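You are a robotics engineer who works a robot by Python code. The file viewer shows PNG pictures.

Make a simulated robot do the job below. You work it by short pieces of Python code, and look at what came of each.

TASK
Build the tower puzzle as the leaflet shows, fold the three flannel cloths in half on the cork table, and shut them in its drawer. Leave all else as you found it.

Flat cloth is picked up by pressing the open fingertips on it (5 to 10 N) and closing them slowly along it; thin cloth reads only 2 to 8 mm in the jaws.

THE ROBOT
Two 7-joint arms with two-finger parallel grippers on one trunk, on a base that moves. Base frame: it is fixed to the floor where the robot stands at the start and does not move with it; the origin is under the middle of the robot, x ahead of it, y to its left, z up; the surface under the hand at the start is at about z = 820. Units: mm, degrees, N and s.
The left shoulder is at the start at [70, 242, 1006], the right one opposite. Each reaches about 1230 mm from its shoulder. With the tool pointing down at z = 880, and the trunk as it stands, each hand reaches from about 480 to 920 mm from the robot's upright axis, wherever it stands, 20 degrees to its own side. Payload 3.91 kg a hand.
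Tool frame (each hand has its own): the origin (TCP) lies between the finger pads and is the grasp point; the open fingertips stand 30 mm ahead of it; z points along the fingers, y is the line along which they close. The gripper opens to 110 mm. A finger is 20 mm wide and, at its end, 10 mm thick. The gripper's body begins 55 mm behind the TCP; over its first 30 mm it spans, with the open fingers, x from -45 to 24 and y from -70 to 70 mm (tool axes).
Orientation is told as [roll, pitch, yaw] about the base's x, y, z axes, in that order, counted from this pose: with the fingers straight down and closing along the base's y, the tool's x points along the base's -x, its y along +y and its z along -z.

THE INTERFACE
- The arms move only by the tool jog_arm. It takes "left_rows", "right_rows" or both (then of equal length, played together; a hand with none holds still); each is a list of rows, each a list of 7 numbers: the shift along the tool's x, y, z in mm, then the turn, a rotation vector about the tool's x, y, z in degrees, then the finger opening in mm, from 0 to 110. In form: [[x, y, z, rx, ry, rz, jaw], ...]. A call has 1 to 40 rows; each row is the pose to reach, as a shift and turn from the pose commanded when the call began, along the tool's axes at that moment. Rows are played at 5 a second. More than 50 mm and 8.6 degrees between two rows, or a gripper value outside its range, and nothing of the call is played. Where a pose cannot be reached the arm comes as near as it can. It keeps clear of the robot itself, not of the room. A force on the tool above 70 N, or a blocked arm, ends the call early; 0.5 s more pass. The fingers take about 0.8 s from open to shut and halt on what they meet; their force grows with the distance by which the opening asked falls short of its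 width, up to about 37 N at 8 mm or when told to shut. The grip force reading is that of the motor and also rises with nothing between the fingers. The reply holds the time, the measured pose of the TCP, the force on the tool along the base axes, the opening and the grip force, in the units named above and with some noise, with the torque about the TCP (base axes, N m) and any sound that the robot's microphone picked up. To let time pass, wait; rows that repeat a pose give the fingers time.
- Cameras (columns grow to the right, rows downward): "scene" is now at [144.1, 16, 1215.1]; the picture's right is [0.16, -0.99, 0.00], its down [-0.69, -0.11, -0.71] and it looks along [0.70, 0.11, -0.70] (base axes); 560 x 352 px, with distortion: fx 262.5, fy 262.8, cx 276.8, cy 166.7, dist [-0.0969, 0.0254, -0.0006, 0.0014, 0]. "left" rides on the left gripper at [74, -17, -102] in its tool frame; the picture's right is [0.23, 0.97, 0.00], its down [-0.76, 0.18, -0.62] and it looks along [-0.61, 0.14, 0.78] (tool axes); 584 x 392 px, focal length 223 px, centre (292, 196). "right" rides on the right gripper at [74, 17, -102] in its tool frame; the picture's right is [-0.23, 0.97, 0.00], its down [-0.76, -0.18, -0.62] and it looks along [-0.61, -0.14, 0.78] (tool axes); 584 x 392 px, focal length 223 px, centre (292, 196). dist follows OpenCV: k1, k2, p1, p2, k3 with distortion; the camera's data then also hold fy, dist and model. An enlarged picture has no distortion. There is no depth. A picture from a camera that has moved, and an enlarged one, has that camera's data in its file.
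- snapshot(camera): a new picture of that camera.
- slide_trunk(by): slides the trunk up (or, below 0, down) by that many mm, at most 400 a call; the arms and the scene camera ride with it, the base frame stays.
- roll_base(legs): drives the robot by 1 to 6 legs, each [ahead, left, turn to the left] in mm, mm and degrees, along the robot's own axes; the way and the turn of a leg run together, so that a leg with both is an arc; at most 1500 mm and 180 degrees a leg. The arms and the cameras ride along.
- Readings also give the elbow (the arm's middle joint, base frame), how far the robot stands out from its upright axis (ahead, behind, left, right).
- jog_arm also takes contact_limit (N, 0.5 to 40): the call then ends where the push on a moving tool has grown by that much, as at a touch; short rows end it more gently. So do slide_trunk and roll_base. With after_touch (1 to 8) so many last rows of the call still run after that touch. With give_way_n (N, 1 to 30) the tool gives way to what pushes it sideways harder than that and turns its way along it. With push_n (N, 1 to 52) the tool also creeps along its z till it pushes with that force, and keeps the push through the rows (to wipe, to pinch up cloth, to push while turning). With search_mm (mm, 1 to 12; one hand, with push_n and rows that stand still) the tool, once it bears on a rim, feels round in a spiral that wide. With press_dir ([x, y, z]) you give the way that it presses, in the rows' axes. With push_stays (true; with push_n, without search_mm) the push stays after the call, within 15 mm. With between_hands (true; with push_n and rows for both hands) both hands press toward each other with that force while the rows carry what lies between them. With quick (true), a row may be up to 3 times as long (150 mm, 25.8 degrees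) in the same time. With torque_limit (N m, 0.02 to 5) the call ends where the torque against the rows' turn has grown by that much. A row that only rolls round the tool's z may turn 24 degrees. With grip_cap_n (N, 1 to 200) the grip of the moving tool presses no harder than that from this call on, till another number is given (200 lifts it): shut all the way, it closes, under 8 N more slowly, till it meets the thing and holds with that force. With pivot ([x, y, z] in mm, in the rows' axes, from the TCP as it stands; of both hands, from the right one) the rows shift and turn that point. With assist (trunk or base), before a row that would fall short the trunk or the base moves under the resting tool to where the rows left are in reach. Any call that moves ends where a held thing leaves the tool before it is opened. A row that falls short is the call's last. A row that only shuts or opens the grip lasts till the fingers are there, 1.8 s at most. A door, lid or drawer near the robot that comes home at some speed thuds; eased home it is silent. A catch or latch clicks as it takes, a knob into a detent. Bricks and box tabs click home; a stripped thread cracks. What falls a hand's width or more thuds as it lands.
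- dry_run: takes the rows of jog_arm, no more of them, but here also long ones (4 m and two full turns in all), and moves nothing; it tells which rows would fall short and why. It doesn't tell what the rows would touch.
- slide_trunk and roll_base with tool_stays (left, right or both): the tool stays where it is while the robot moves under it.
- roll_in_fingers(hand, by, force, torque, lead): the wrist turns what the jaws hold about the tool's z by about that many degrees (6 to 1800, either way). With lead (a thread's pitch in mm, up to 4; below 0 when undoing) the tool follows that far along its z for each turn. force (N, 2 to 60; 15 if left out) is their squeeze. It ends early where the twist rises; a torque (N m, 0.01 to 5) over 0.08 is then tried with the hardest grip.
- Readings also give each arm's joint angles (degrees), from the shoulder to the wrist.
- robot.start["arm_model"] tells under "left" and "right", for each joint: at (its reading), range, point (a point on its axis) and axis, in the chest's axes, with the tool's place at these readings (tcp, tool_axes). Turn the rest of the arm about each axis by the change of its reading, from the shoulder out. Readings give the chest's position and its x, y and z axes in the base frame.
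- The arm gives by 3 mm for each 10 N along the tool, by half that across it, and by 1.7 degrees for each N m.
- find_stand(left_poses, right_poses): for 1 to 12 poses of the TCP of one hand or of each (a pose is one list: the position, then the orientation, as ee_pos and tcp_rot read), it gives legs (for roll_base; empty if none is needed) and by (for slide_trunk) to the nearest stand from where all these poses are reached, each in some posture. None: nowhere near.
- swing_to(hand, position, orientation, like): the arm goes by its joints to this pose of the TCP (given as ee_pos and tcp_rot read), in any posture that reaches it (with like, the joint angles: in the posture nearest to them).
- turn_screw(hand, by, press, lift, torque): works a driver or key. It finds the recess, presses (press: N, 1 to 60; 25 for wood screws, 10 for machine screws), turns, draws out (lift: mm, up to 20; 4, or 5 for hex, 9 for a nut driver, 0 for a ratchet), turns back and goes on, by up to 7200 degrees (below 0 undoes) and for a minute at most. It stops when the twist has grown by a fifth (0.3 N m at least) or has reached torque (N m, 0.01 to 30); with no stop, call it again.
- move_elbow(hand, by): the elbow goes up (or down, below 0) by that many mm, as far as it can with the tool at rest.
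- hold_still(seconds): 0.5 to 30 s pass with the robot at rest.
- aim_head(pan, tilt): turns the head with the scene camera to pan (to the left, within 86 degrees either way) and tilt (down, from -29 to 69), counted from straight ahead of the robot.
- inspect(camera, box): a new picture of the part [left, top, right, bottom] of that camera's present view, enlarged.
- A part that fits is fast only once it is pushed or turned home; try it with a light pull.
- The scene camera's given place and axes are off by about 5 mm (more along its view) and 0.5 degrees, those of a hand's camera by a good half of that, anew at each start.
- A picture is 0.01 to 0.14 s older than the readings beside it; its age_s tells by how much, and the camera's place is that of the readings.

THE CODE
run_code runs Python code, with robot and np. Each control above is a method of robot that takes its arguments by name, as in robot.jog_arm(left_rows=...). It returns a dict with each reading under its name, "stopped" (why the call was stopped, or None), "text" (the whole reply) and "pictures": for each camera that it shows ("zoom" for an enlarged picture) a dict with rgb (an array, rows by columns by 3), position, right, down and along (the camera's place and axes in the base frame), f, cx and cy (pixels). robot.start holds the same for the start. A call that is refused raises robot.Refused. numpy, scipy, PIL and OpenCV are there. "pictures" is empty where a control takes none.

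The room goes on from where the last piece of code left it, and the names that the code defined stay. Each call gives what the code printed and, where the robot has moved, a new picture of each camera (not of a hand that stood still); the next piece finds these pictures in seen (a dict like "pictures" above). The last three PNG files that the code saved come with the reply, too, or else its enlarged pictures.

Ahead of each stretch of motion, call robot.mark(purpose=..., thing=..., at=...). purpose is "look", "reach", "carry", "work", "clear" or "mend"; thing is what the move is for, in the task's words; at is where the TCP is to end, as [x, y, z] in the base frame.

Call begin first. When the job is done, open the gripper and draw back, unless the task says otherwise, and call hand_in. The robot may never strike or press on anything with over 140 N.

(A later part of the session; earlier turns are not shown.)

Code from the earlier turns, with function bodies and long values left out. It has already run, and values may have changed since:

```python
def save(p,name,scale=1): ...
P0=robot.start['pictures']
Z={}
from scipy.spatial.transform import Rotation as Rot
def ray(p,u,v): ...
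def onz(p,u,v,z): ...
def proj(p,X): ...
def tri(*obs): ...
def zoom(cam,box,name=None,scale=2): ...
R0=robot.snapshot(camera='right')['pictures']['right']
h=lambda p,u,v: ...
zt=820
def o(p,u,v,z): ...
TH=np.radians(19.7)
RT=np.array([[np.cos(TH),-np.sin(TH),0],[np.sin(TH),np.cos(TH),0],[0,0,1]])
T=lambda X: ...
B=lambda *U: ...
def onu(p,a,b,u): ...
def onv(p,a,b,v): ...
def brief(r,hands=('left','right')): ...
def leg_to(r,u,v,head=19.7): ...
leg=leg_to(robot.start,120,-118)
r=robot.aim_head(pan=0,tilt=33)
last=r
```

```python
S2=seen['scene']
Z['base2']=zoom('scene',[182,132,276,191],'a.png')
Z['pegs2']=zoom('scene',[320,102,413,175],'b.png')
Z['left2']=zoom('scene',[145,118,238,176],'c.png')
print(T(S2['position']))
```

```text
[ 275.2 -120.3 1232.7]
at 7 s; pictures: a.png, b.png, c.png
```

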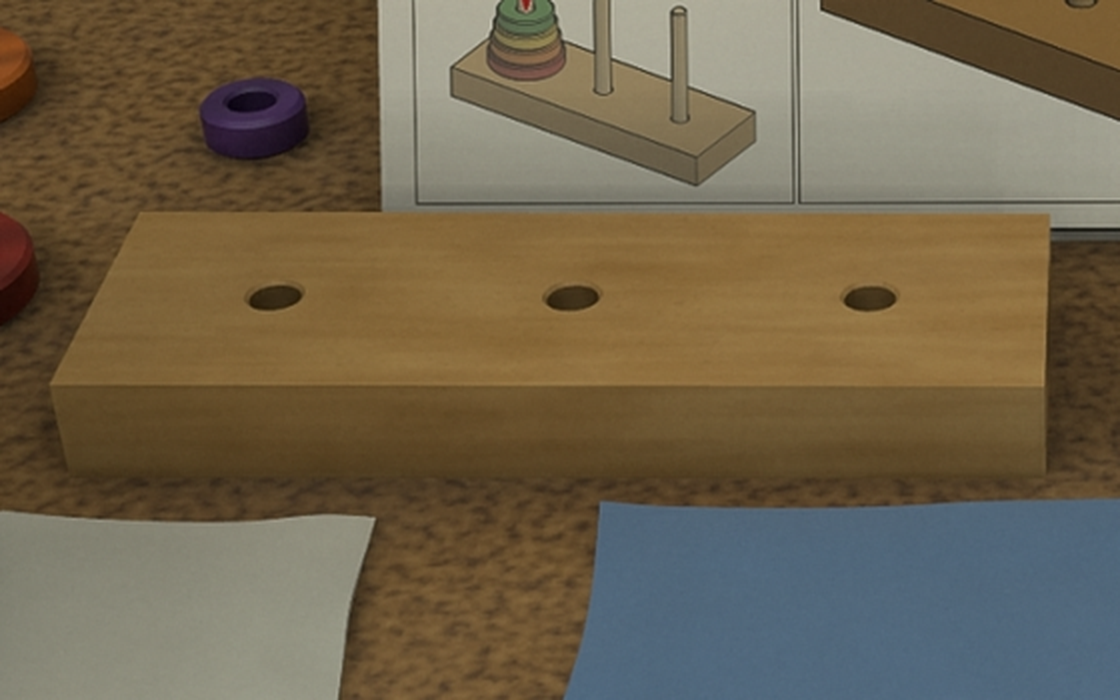

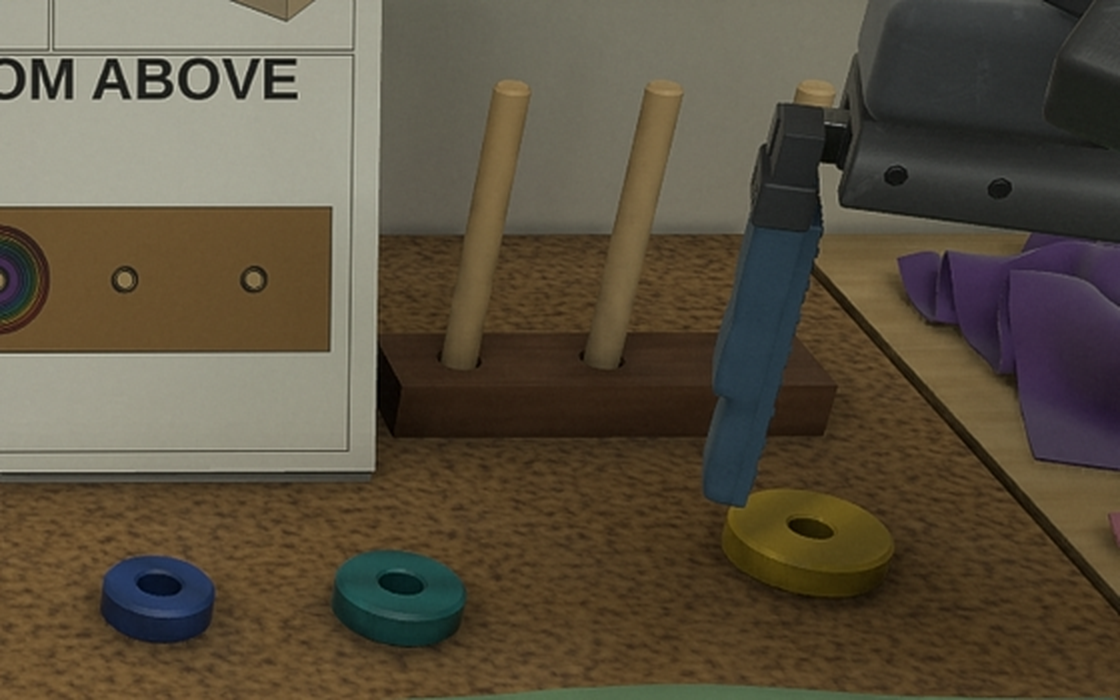

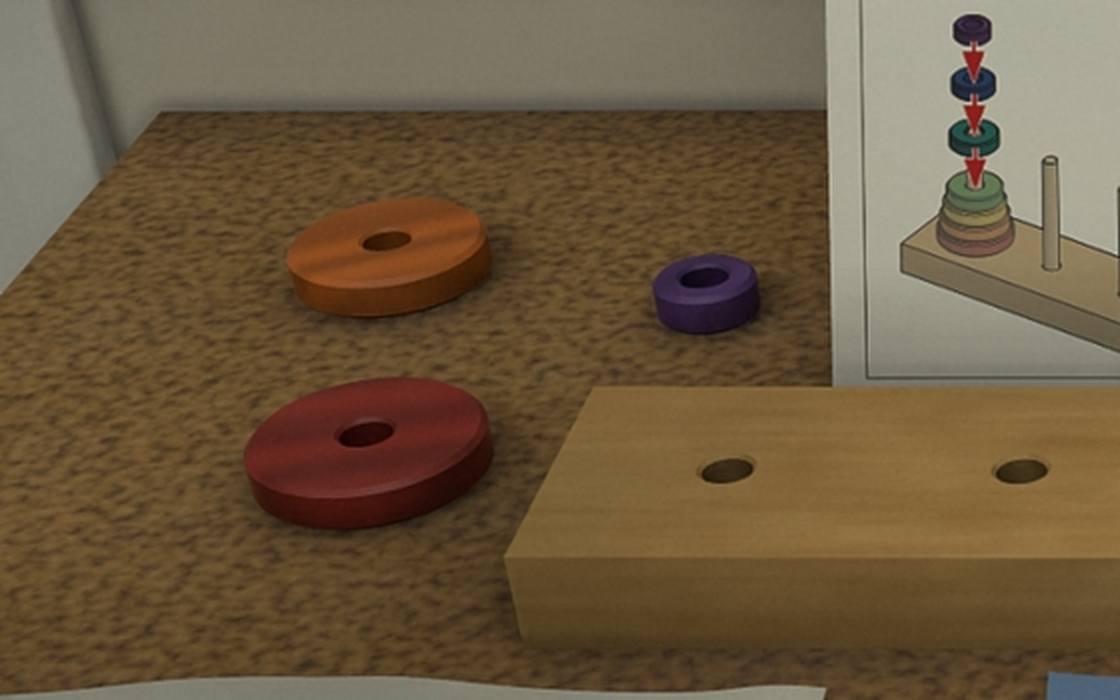

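```python
from scipy.spatial.transform import Slerp
R0m=np.diag([-1.,1,-1])
def Rt(rpy): return Rot.from_euler('xyz',rpy,degrees=True).as_matrix()@R0m      # tool axes in table coords
def pose(r,hd):  # table coords
    return T(r[hd+'_ee_pos']), RT.T@Rot.from_euler('xyz',r[hd+'_tcp_rot'],degrees=True).as_matrix()@R0m
def rpy_of(R): return Rot.from_matrix(R@R0m).as_euler('xyz',degrees=True)
def brief(r,hands=('left','right')):
    s=f"t={r['t']} stopped={r['stopped']} "
    for hd in hands:
        p,R=pose(r,hd); tq=T(r[hd+'_wrist_torque'])
        s+=f"\n {hd}: uvz={p} rpy={rpy_of(R)} F={T(r[hd+'_wrist_force'])} tq=[{tq[0]:.2f} {tq[1]:.2f} {tq[2]:.2f}] open={r[hd+'_opening']} gf={r[hd+'_gripper_force']}"
    known=('t:','left_','right_','trunk','robot x','stands','chest','head')
    ex=[l for l in r['text'].split('\n') if not l.startswith(known)]
    if ex: s+='\n  >> '+' | '.join(ex)
    print(s)
JAW={'left':110,'right':110}
def dense(hd,wps,blend=25,start=None):
    p0,Rr=start if start is not None else pose(last,hd)
    P=[p0];Rs=[Rr];J=[JAW[hd]]
    for w in wps:
        P.append(np.array(w[0],float))
        Rs.append(Rs[-1] if len(w)<2 or w[1] is None else (Rt(w[1]) if np.ndim(w[1])==1 else w[1]))
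        J.append(J[-1] if len(w)<3 or w[2] is None else w[2])
    n=len(P)-1; out=[]
    L=[np.linalg.norm(P[i+1]-P[i]) for i in range(n)]
    sl=Slerp(range(n+1),Rot.from_matrix(np.array(Rs)))
    ts=np.linspace(0,n,200*n+1); pos=np.array([[np.interp(t,range(n+1),[p[k] for p in P]) for k in range(3)] for t in ts])
    for i in range(1,n):
        if min(L[i-1],L[i])<1e-3: continue
        b=min(blend,L[i-1]*.5,L[i]*.5); ta=i-b/L[i-1]; tb=i+b/L[i]
        A=P[i]+(P[i-1]-P[i])*b/L[i-1]; C=P[i]+(P[i+1]-P[i])*b/L[i]
        for k,t in enumerate(ts):
            if ta<t<tb:
                s=.5*(t-ta)/(i-ta) if t<=i else .5+.5*(t-i)/(tb-i)
                pos[k]=(1-s)**2*A+2*s*(1-s)*P[i]+s*s*C
    return pos,sl(ts),np.interp(ts,range(n+1),J)
def cost(d,step,rstep):
    pos,rot,j=d
    dl=np.linalg.norm(np.diff(pos,axis=0),axis=1)/step; da=np.degrees((rot[:-1].inv()*rot[1:]).magnitude())/rstep
    return np.r_[0,np.cumsum(np.maximum(np.maximum(dl,da),1e-6))]
def sample(d,c,N,ease):
    w=np.ones(N)
    if ease and N>=4: w[0]=.55;w[-1]=.35;w[-2]=.75
    s=np.cumsum(w)/w.sum()*c[-1]; idx=np.clip(np.searchsorted(c,s-1e-9),0,len(c)-1); idx[-1]=len(c)-1
    return [(d[0][i],d[1][i].as_matrix(),d[2][i]) for i in idx]
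def torows(hd,ps,start=None):
    p0,Rr=start if start is not None else pose(last,hd)
    return [[*map(float,Rr.T@(p-p0)),*map(float,Rot.from_matrix(Rr.T@R).as_rotvec(degrees=True)),float(np.clip(j,0,110))] for p,R,j in ps]
def plan(left=None,right=None,step=42,rstep=7.5,blend=25,ease=True,hold=0):
    D={hd:dense(hd,w,blend) for hd,w in (('left',left),('right',right)) if w}
    C={hd:cost(d,step,rstep) for hd,d in D.items()}
    m=max(c[-1] for c in C.values()); N=max(1,int(np.ceil(m)))
    if ease and N>=3: N=int(np.ceil(m+1.35))
    out={}
    for hd in D:
        rows=torows(hd,sample(D[hd],C[hd],N,ease)); out[hd+'_rows']=rows+[rows[-1]]*hold
    return out
def jog(show=True,**kw):
    global last
    r=robot.jog_arm(**kw); last=r
    hs=[hd for hd in ('left','right') if hd+'_rows' in kw]
    for hd in hs: JAW[hd]=kw[hd+'_rows'][-1][6]
    if show or r['stopped']: brief(r,hs)
    return r
def go(left=None,right=None,step=42,rstep=7.5,blend=25,ease=True,hold=0,show=True,**kw):
    return jog(show=show,**plan(left,right,step,rstep,blend,ease,hold),**kw)
def dry(left=None,right=None,**kw):
    print(robot.dry_run(**plan(left,right,**kw))['text'])
def grip(hd,j,n=1,**kw):
    hs=('left','right') if hd=='both' else (hd,)
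    return jog(**{x+'_rows':[[0,0,0,0,0,0,j]]*n for x in hs},**kw)
def mark(purpose,thing,uvz): robot.mark(purpose=purpose,thing=thing,at=[round(float(x),1) for x in B(uvz)])
ot=lambda p,u,v,z:T(o(p,u,v,z))
print('base',ot('base2',70,476,820),ot('base2',1045,476,820))
print([ot('base2',u,v,845) for u,v in ((51,385),(1047,387),(1050,213),(140,212),(275,297),(573,297),(870,297))])
for n,p,u,v in (('red','left2',365,432),('orange','left2',386,240),('purple','left2',705,277),('blue','pegs2',159,583),('teal','pegs2',401,581),('yellow','pegs2',810,526)):
    print(n,ot(p,u,v,832))
print('holder',ot('pegs2',395,437,820),ot('pegs2',825,436,820),[ot('pegs2',u,v,840) for u,v in ((402,387),(836,386),(461,360),(603,360))])
for a,b in ((511,88),(664,88),(816,87)): print('peg top',onu(Z['pegs2'],a/2,b/2,1036))
X,e=tri(h(Z['pegs2'],511,88),h(Z['pegs'],369,117));print(T(X),e)
print('leaflet',ot('pegs2',372,481,820))
dry(right=[((1000,-384,975),(0,-15,0),45),((1036,-384,930),None,None)])
```

```text
base [872.3 129.2 820. ] [ 872.3 -101.1  820. ]
[array([873.3, 129.1, 845. ]), array([ 872.4, -102. ,  845. ]), array([ 953.6, -101. ,  845. ]), array([954. , 130.1, 845. ]), array([912.5,  86.2, 845. ]), array([912.6,  13.9, 845. ]), array([912.6, -58.1, 845. ])]
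red [953.  191.2 832. ]
orange [1062.   221.2  832. ]
purple [1039.1  123.5  832. ]
blue [ 902.1 -258.8  832. ]
teal [ 903.2 -332.7  832. ]
yellow [ 935.5 -469.5  832. ]
holder [1014.4 -359.   820. ] [1015.1 -507.7  820. ] [array([1013.4, -358. ,  840. ]), array([1014.1, -506. ,  840. ]), array([1033.3, -383.2,  840. ]), array([1033.3, -432.5,  840. ])]
peg top [1036.  -383.5  937.9]
peg top [1036.  -433.4  937.9]
peg top [1036.  -482.9  938.2]
[1033.7 -382.3  939.4] [0.6673299688765518, 0.6673299688765598]
leaflet [ 984.3 -344.2  820. ]
every row is in reach
at 7 s; pictures: scene
```

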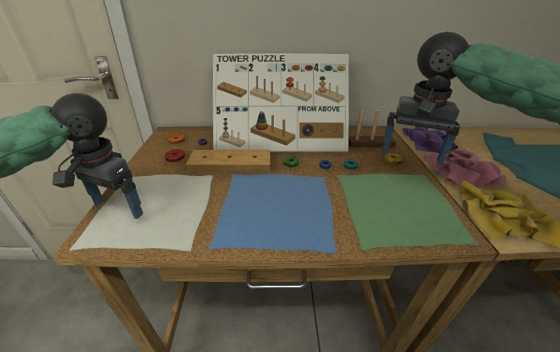

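```python
mark('reach','first peg',(1030,-385,930))
r=go(right=[((990,-386,945),(0,-15,0),44)])
H={}
H['p1a']=r['pictures']['right']; save(H['p1a'],'a.png',2)
Z['s_p1']=zoom('scene',[320,102,413,175],'b.png')
```

```text
t=9.0 stopped=None 
 right: uvz=[ 989.1 -386.2  946.2] rpy=[  0.1 -15.   -0.2] F=[-0.3 -0.1 -0.3] tq=[-0.00 -0.06 0.00] open=43.5 gf=0.0
  >> right joints allow a turn about the tool's z of: [120.0, -220.0]
Traceback (most recent call last):
  File "code11", line 4, in <module>
    H['p1a']=r['pictures']['right']; save(H['p1a'],'a.png',2)
             ~~~~~~~~~~~~~^^^^^^^^^
KeyError: 'right'
at 9 s; pictures: scene, right
```

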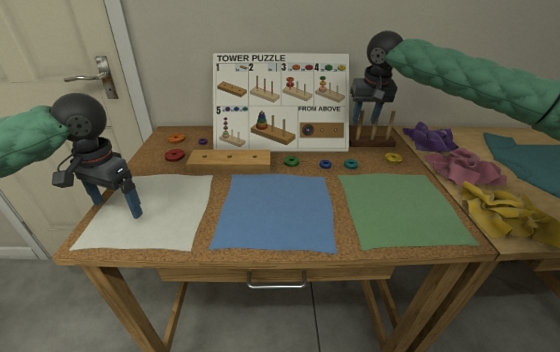

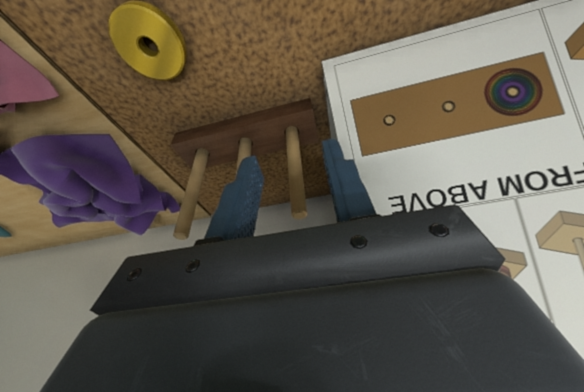

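```python
snap=lambda c: robot.snapshot(camera=c)['pictures'][c]
H={}
H['p1a']=snap('right')
Z['h_p1']=zoom('right',[160,90,390,245],'a.png')
Z['s_p1']=zoom('scene',[320,85,413,160],'b.png')
Z['h_y']=zoom('right',[85,0,215,87],'c.png')
```

```text
at 9 s; pictures: a.png, b.png, c.png
```

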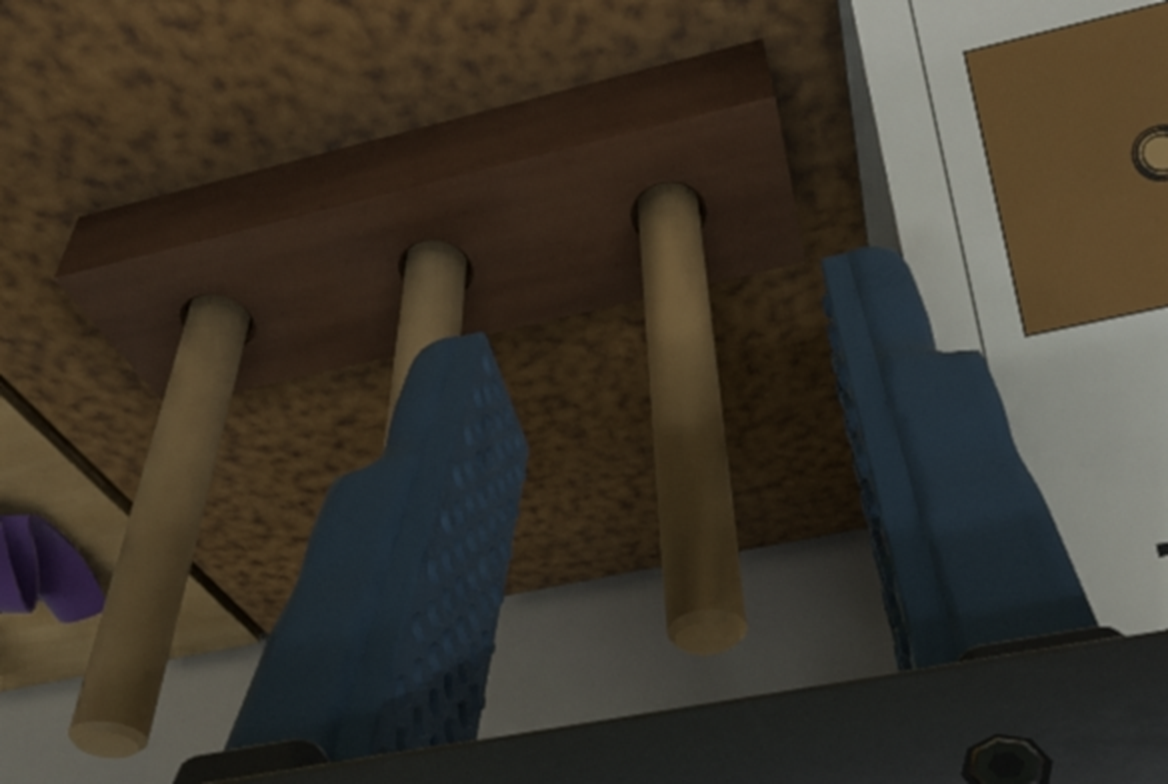

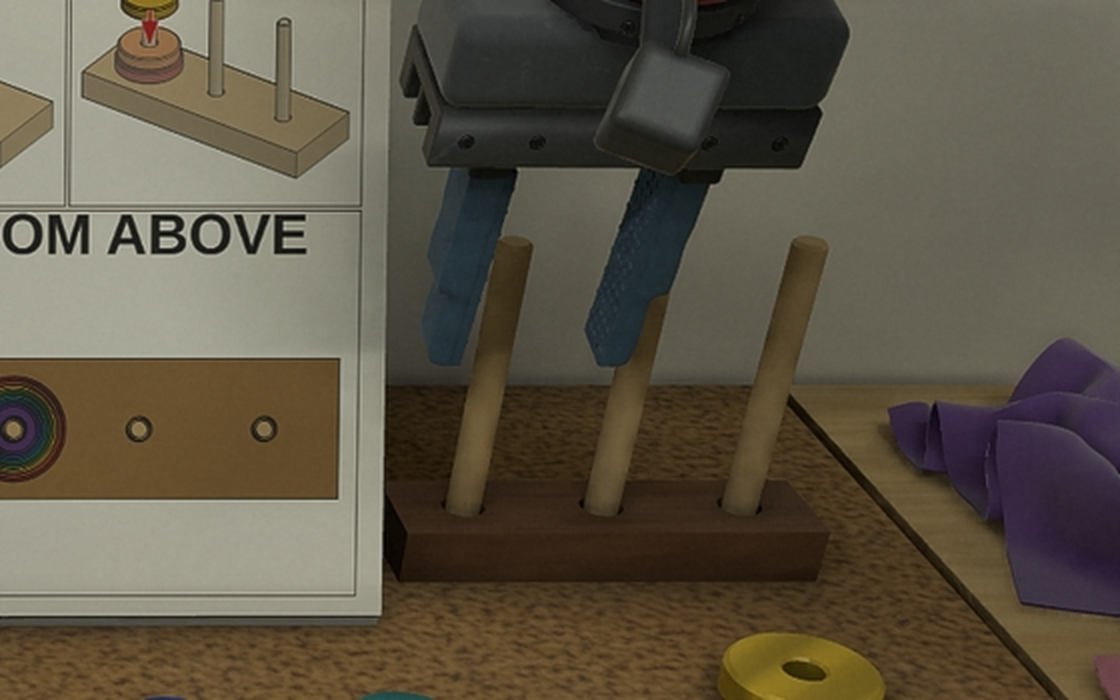

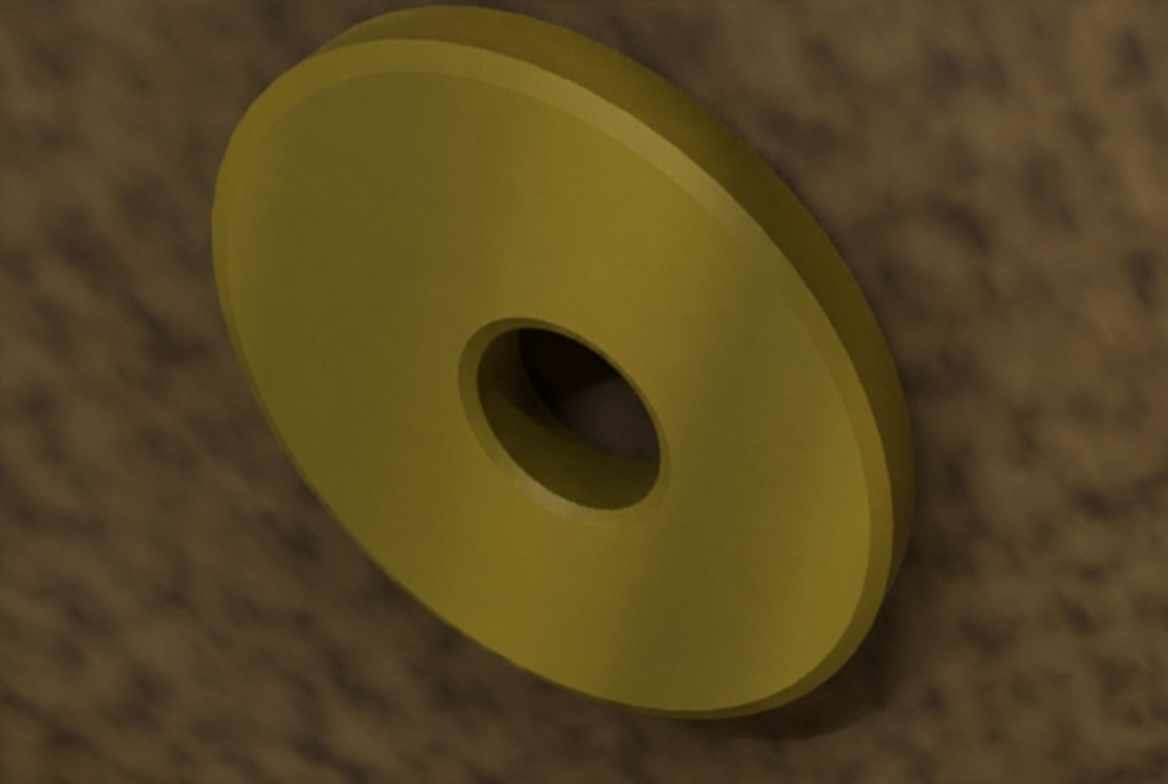

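```python
def toolcam(p,r,hd):   # picture data expressed in tool frame
    pos=np.array(r[hd+'_ee_pos']);R=Rot.from_euler('xyz',r[hd+'_tcp_rot'],degrees=True).as_matrix()@R0m
    q=dict(p); q['position']=R.T@(np.array(p['position'])-pos)
    for k in('right','down','along'): q[k]=R.T@np.array(p[k])
    return q
def onplane(p,a,b,ax,val):
    o_,d=ray(p,a,b); return o_+d*(val-o_[ax])/d[ax]
print('holes',[ot('h_p1',u,v,840) for u,v in ((668,210),(436,267),(218,320))])
print('tops',[ot('h_p1',u,v,939) for u,v in ((707,631),(109,739))])
print('holder bottom',ot('h_p1',763,41,820),ot('h_p1',80,217,820))
print('yellow',ot('h_y',565,418,832))
for a,b in (((707,631),(511,88)),((109,739),(816,87)),((668,210),(461,360)),((436,267),(603,360))):
    X,e=tri(h(Z['h_p1'],*a),h(Z['pegs2'],*b));print(T(X),e)
q=toolcam(Z['h_p1'],last,'right');print(q['position'],np.round(q['along'],3)*100)
print('tips',onplane(q,484/2,335/2,2,30),onplane(q,824/2,259/2,2,30))
q=toolcam(H['p1a'],last,'right')
print([onplane(q,a/2,b/2,0,24) for a,b in ((268,548),(385,532),(717,484),(878,460))])
# fingers as the scene camera sees them
print('scene tips',onu(Z['s_p1'],459/2,364/2,991),onu(Z['s_p1'],599/2,366/2,991))
```

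```text
holes [array([1031.8, -388.9,  840. ]), array([1032.8, -438.4,  840. ]), array([1033.7, -488.2,  840. ])]
tops [array([1031.8, -388.9,  939. ]), array([1033.4, -487.7,  939. ])]
holder bottom [1013.2 -364.5  820. ] [1014.9 -513.4  820. ]
yellow [ 934.9 -476.3  832. ]
[1046.2 -389.2  932.1] [2.5039348035050564, 2.5039348035051225]
[1021.1 -476.5  945.3] [1.5084751435578294, 1.508475143557426]
[1035.  -386.7  837.9] [2.820696916080988, 2.820696916080982]
[1033.9 -435.8  839.5] [2.856298916605973, 2.8562989166059642]
[  73.3   18.2 -103.1] [-60.7 -14.2  78.2]
tips [  8.6 -22.2  30. ] [ 9.1 23.1 30. ]
[array([ 24. , -43.6, -64.2]), array([ 24. , -23.6, -64.4]), array([ 24. ,  24.9, -64.4]), array([ 24. ,  44.9, -64.3])]
scene tips [ 991.  -357.6  914. ] [ 991.  -403.3  913.4]
at 9 s; pictures: none, as the robot has not moved
```

```python
np.set_printoptions(precision=2,suppress=True,linewidth=170)
def camR(p): 
    M=np.array([p['right'],p['down'],p['along']],float).T; U,_,Vt=np.linalg.svd(M); return U@Vt
CT={}
for hd in ('left','right'):
    q=toolcam(P0[hd],robot.start,hd); CT[hd]=(q['position'],camR(q)); print(hd,q['position'],(camR(q)*100).T.ravel())
def pose_from(p,hd):
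    Rr=camR(p)@CT[hd][1].T; return T(np.array(p['position'])-Rr@CT[hd][0]), RT.T@Rr
rr=robot.snapshot(camera='right');print(rr.keys(),rr['text'])
for i in range(4):
    p,R_=pose_from(snap('right'),'right');print(p,rpy_of(R_))
for k in ('p1a',): p,R_=pose_from(H[k],'right');print(p,rpy_of(R_))
p,R_=pose_from(Z['h_p1'],'right');print(p,rpy_of(R_))
```

```text
left [  73.95  -17.13 -102.37] [ 22.76  97.37   0.1  -76.2   17.87 -62.24 -60.62  14.09  78.27]
right [  73.83   18.09 -103.23] [-22.62  97.41   0.13 -76.21 -17.62 -62.31 -60.67 -14.19  78.22]
dict_keys(['stopped', 'text', 'taken', 'pictures']) taken
[ 989.7  -386.13  946.3 ] [  0.1  -15.02  -0.24]
[ 989.7  -386.13  946.3 ] [  0.1  -15.02  -0.24]
[ 989.7  -386.13  946.3 ] [  0.1  -15.02  -0.24]
[ 989.7  -386.13  946.3 ] [  0.1  -15.02  -0.24]
[ 989.7  -386.13  946.3 ] [  0.1  -15.02  -0.24]
[ 989.7  -386.13  946.3 ] [  0.1  -15.02  -0.24]
at 9 s; pictures: none, as the robot has not moved
```

```python
np.set_printoptions(precision=1,suppress=True,linewidth=170)
r=go(right=[((1029.5,-389.3,930),(0,-15,0),32)],step=18)
r=grip('right',0)
G1=pose(last,'right')
Z['g1']=zoom('right',[200,60,400,240],'a.png')
Z['sg1']=zoom('scene',[320,85,413,160],'b.png')
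```

```text
t=10.6 stopped=None 
 right: uvz=[1030.1 -389.3  930.7] rpy=[ -0.1 -15.1   0.3] F=[-0.5 -0.1 -0.3] tq=[0.01 -0.08 0.01] open=31.0 gf=0.2
  >> right joints allow a turn about the tool's z of: [130.0, -210.0]
t=11.4 stopped=None 
 right: uvz=[1029.3 -389.5  930.4] rpy=[ -0.2 -15.    0.3] F=[-0.3 -0.1 -0.1] tq=[0.02 -0.06 0.00] open=10.7 gf=37.0
  >> right joints allow a turn about the tool's z of: [130.0, -210.0]
at 11 s; pictures: scene, right, a.png, b.png
```

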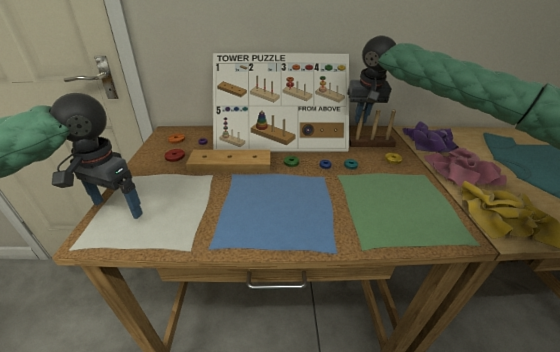

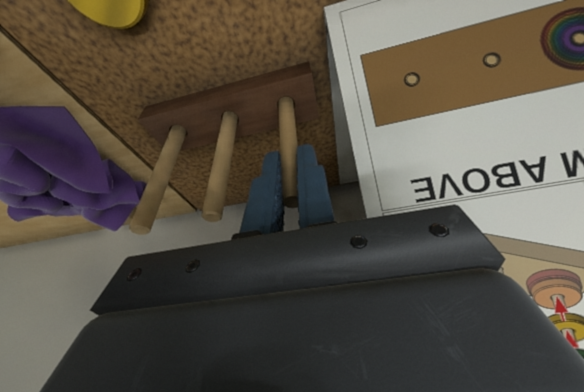

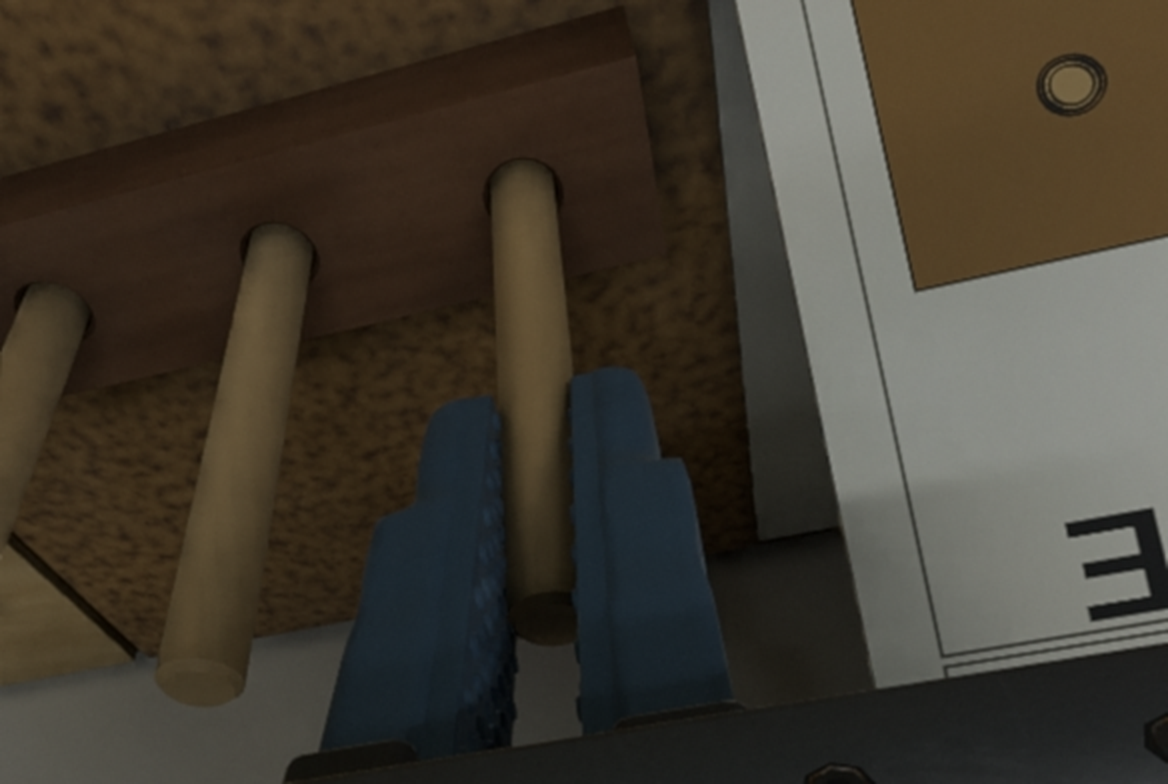

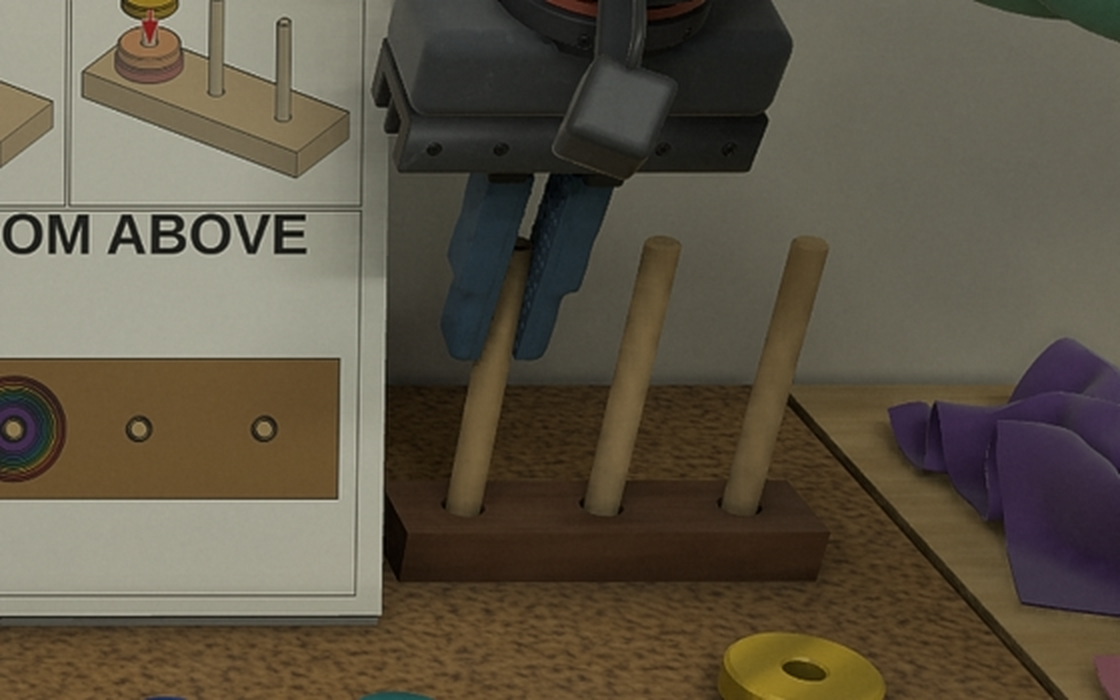

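```python
print('holes',[ot('g1',u,v,840) for u,v in ((524,191),(280,255))],'tops',[ot('g1',u,v,939) for u,v in ((545,618),(200,680))])
mark('carry','first peg',(909,80.5,965))
r=go(right=[((1029.5,-389.5,978),(0,-15,0)),((925,-350,990),),((909,40,980),),((909,80.5,966),)],blend=18)
Z['i1']=zoom('right',[200,40,400,220],'a.png')
Z['si1']=zoom('scene',[160,112,253,176],'b.png')
```

```text
holes [array([1032. , -388.9,  840. ]), array([1033.3, -438.8,  840. ])] tops [array([1031.9, -390.1,  939. ]), array([1032.5, -438.3,  939. ])]
t=15.0 stopped=None 
 right: uvz=[909.6  81.  967.1] rpy=[  0.1 -14.9  -0.3] F=[-0.3 -0.1 -0.3] tq=[0.01 -0.05 0.00] open=10.7 gf=36.6
  >> right joints allow a turn about the tool's z of: [90.0, -250.0]
at 15 s; pictures: scene, right, a.png, b.png
```

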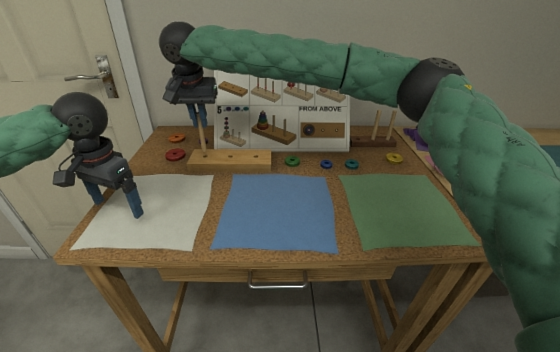

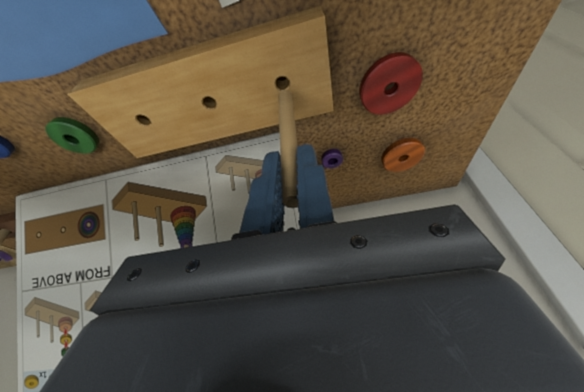

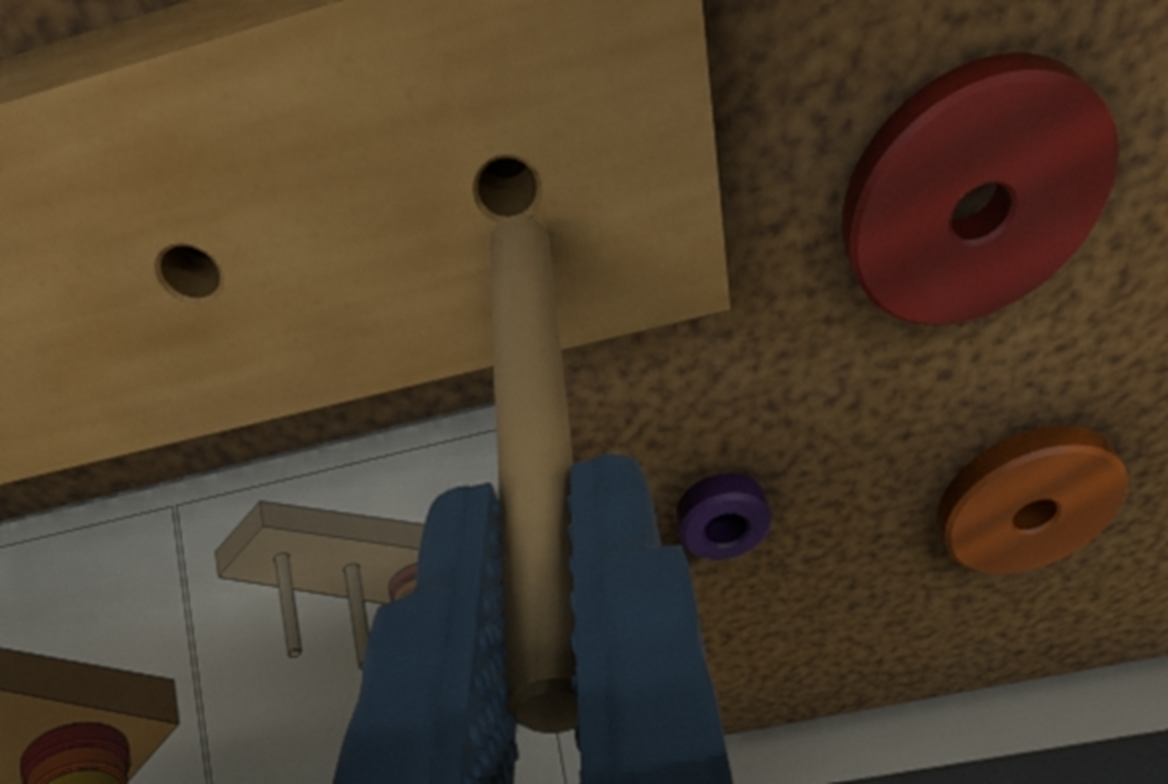

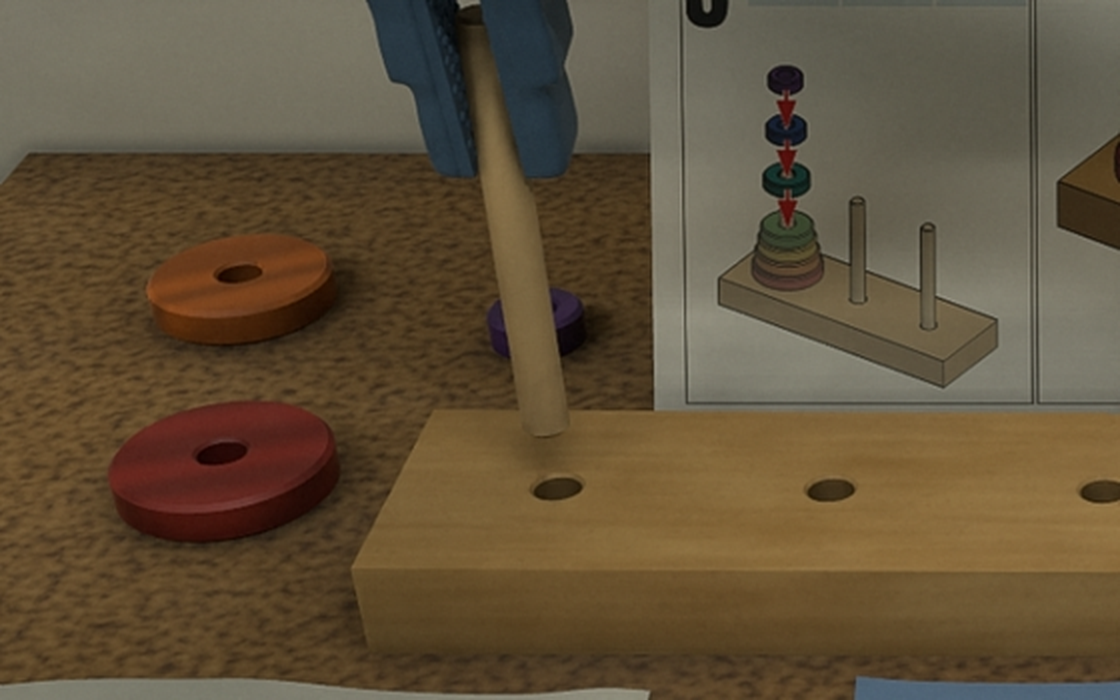

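```python
hl=[ot('i1',u,v,845) for u,v in ((506,187),(188,271))];print('holes',hl)
def carry_pt(X,pa,pb):  # a point (table coords) riding with the camera from picture pa to pb
    c=camR(pa).T@(B(X)-np.array(pa['position'])); return T(np.array(pb['position'])+camR(pb)@c)
a=carry_pt([1032,-388.9,840],Z['g1'],Z['i1']);b=carry_pt([1031.9,-390.1,939],Z['g1'],Z['i1']);print('peg',a,b)
print('scene: peg bottom',onu(Z['si1'],546/2,429/2,912.6),'top',onu(Z['si1'],470/2,16/2,912.6),'hole',ot('si1',557,488,845))
for n,u,v in (('red',983,211),('orange',1036,514),('purple',728,527)): print(n,ot('i1',u,v,832))
Hs=snap('right');print('hole3',T(onz(Hs,143.5,120,845)),'green',T(onz(Hs,67,137,832)))
X,e=tri(h(Z['i1'],506,187),h(Z['si1'],557,488));print(T(X),e)
print('corner',ot('i1',729,309,845))
```

```text
holes [array([909.8,  80.2, 845. ]), array([909.9,   8.5, 845. ])]
peg [912.   82.1 876.6] [912.1  80.3 975.6]
scene: peg bottom [912.6  86.5 863. ] top [912.6  87.6 976.8] hole [912.6  86.3 845. ]
red [949.4 184.6 832. ]
orange [1056.9  213.9  832. ]
purple [1035.   118.7  832. ]
hole3 [910.4 -63.  845. ] green [ 913.3 -167.4  832. ]
[906.3  82.4 849.9] [1.9410455870625485, 1.9410455870628196]
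corner [950.4 123.4 845. ]
at 15 s; pictures: none, as the robot has not moved
```

```python
print(ot('i1',521,245,862))
mark('work','first peg',(907.6,79.4,930))
r=go(right=[((907.6,79.4,954),(0,-15,0))],step=10)
Z['i2']=zoom('right',[235,50,335,117],'a.png')
Z['si2']=zoom('scene',[180,135,235,170],'b.png')
```

```text
[913.5  81.8 862. ]
t=15.9 stopped=None 
 right: uvz=[908.4  79.2 953.6] rpy=[  0.1 -15.3   0.2] F=[-0.3 -0.1 -0.3] tq=[0.00 -0.05 0.01] open=10.7 gf=37.4
  >> right joints allow a turn about the tool's z of: [90.0, -250.0]
at 16 s; pictures: scene, right, a.png, b.png
```

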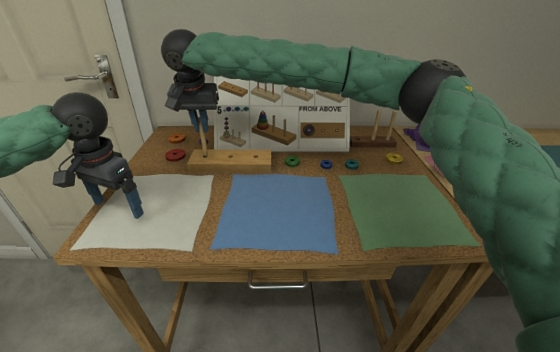

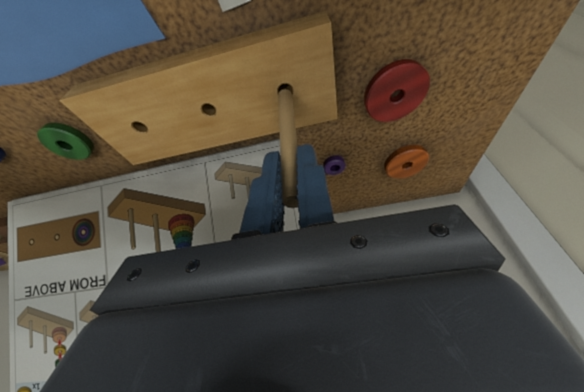

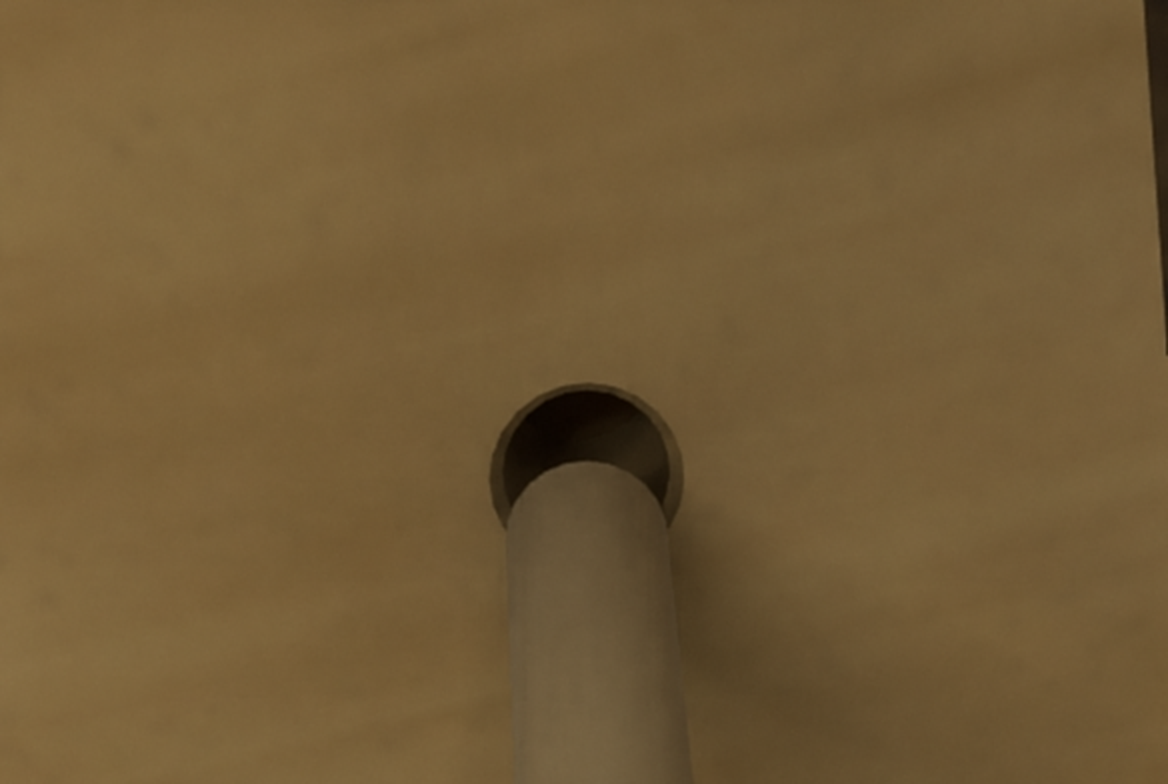

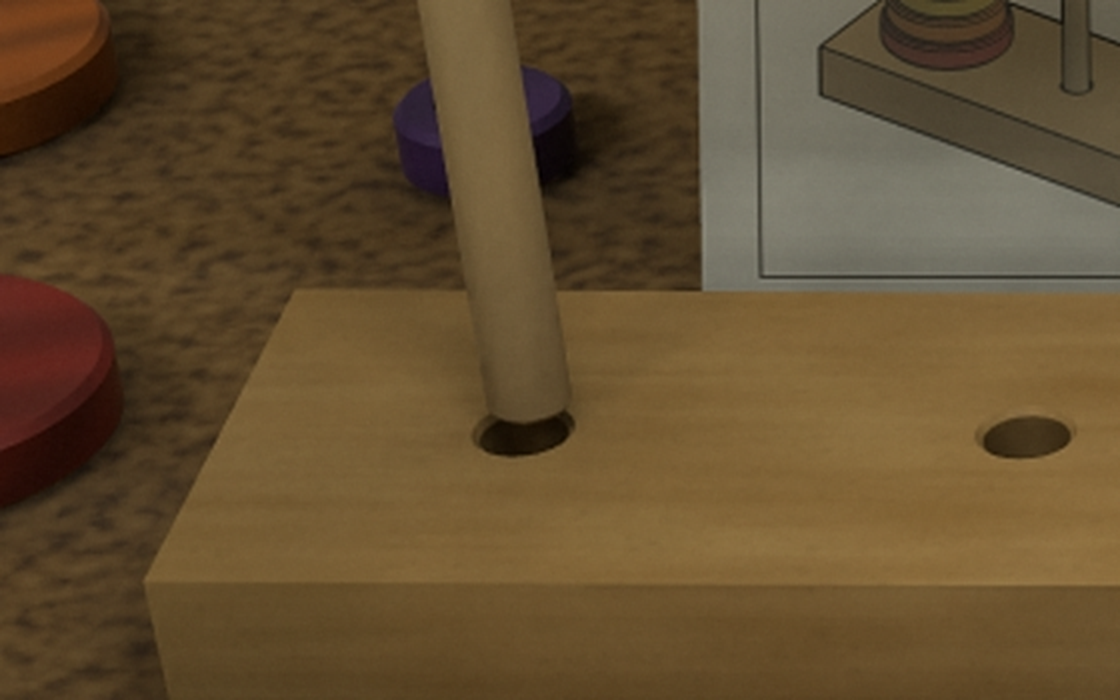

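```python
def delta(X0,obs):
    # obs: list of (picture, pixel of target, pixel of thing), in 2x picture pixels; returns thing - target in table coords
    A=[];b=[]
    for p,t,s in obs:
        J=np.array([(proj(p,B(np.array(X0)+e))-proj(p,B(X0))) for e in np.eye(3)]).T*2
        k=1/np.linalg.norm(J,2); A.append(J*k); b.append((np.array(s,float)-t)*k)
    A=np.vstack(A);b=np.concatenate(b); d=np.linalg.lstsq(A,b,rcond=None)[0]; return d,A@d-b
print(delta([910,80,845],[(Z['i2'],(586,478),(587,536)),(Z['si2'],(524,436),(527,403))]))
print(ot('i2',586,478,845))
def circ(p,c,r,n=60): return np.array([proj(p,B(np.array(c)+[r*np.cos(a),r*np.sin(a),0]))*2 for a in np.linspace(0,2*np.pi,n)])
c=circ(Z['i2'],ot('i2',586,478,845),7);print(c.min(0),c.max(0))
c=circ(Z['i2'],ot('i2',587,536,849),6);print(c.min(0),c.max(0))
c=circ(Z['si2'],ot('si2',527,403,849),6);print(c.min(0),c.max(0))
```

```text
(array([ 2. , -0.6,  4.3]), array([ 0., -0.,  0., -0.]))
[910.2  80.4 845. ]
[491.9 383.2] [680.2 567.1]
[506.1 456.3] [668.  611.4]
[484.1 381.6] [569.8 424.6]
at 16 s; pictures: none, as the robot has not moved
```

```python
p,Rr=pose(last,'right')
r=go(right=[(p+[-1.8,0.5,-1.5],Rr),(p+[-1.8,0.5,-18],Rr)],step=2.5,blend=1,ease=False,contact_limit=6)
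Z['i3']=zoom('right',[235,50,335,117],'a.png')
Z['si3']=zoom('scene',[180,135,235,170],'b.png')
```

```text
t=17.8 stopped=None 
 right: uvz=[906.2  79.7 935.8] rpy=[  0.1 -15.3   0.2] F=[-0.5  0.3 -0.2] tq=[0.02 -0.03 0.01] open=10.7 gf=37.2
  >> right joints allow a turn about the tool's z of: [90.0, -250.0]
at 18 s; pictures: scene, right, a.png, b.png
```

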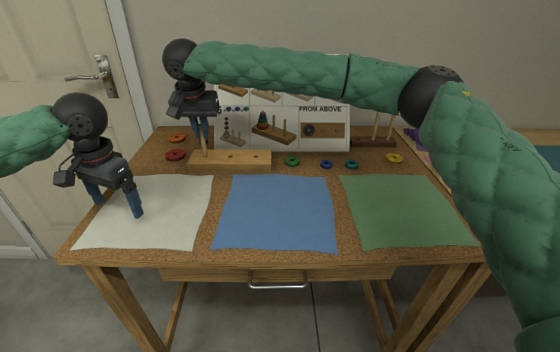

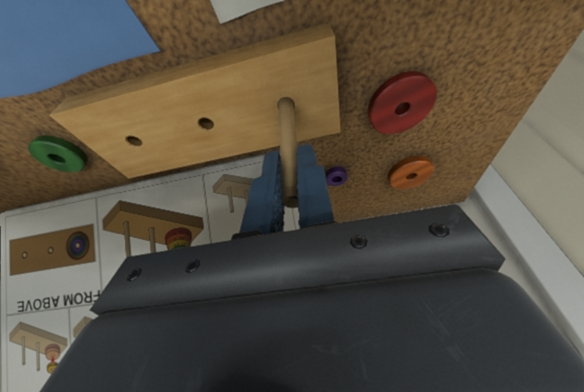

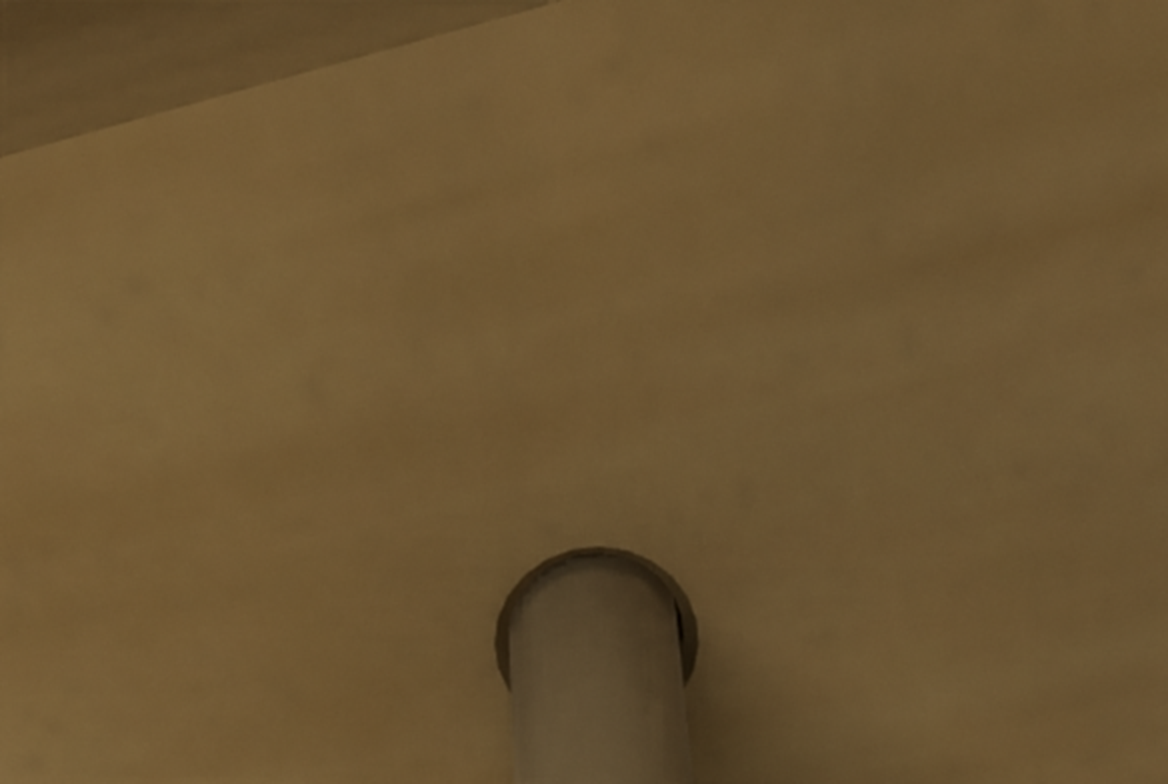

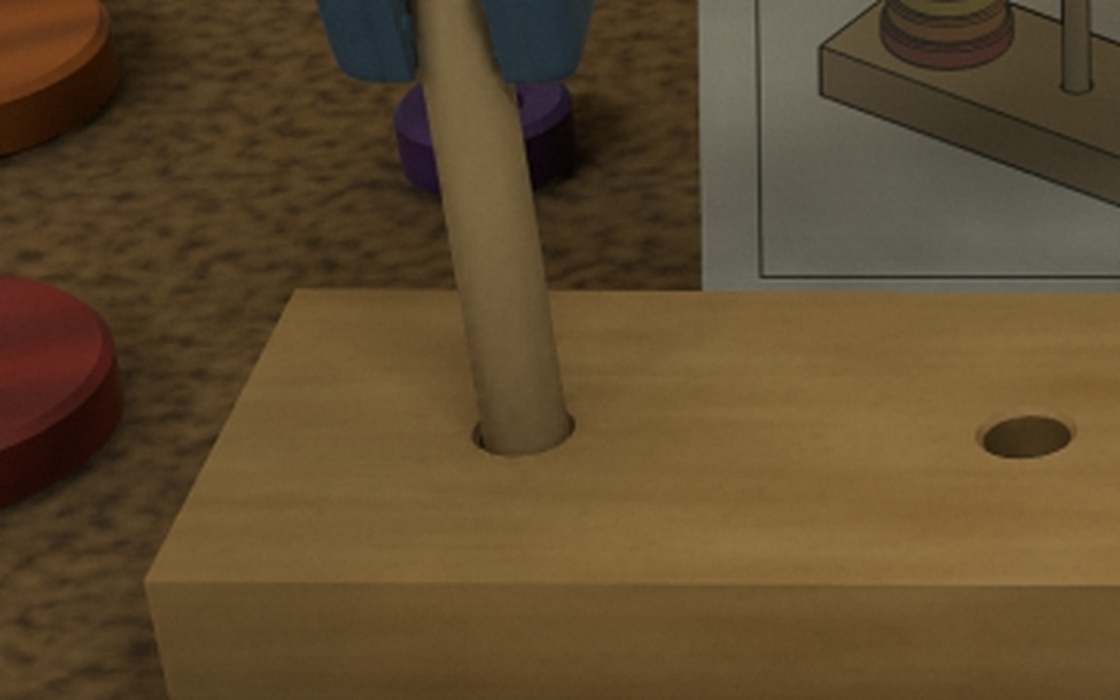

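```python
p,Rr=pose(last,'right')
r=go(right=[(p+[0,0.2,-18],Rr)],step=1.8,ease=False,contact_limit=22)
print(r['text'][-400:])
Z['i4']=zoom('right',[200,40,400,220],'a.png')
```

```text
t=20.1 stopped=stopped in row 9 (right hand): the force on the tool changed by as much as was asked; the commanded pose now lies on the row's line, as far along as the tool got 
 right: uvz=[906.5  79.8 933.2] rpy=[  0.2 -15.3   0.2] F=[0.  0.6 1.6] tq=[0.08 -0.11 0.00] open=10.7 gf=36.5
  >> right joints allow a turn about the tool's z of: [90.0, -250.0] | stopped in row 9 (right hand): the force on the tool changed by as much as was asked; the commanded pose now lies on the row's line, as far along as the tool got
robot x, y, heading: [157.8, -74.2, 19.6]
stands out: [810.0, 270.0, 840.0, 360.0]
chest position: [164.5, -64.9, 1004.9]
chest axes: [[0.9413, 0.3374, -0.009], [-0.3374, 0.9413, -0.0042], [0.0071, 0.007, 1.0]]
head pan, tilt: [0.0, 33.0]
stopped in row 9 (right hand): the force on the tool changed by as much as was asked; the commanded pose now lies on the row's line, as far along as the tool got
at 20 s; pictures: scene, a.png
```

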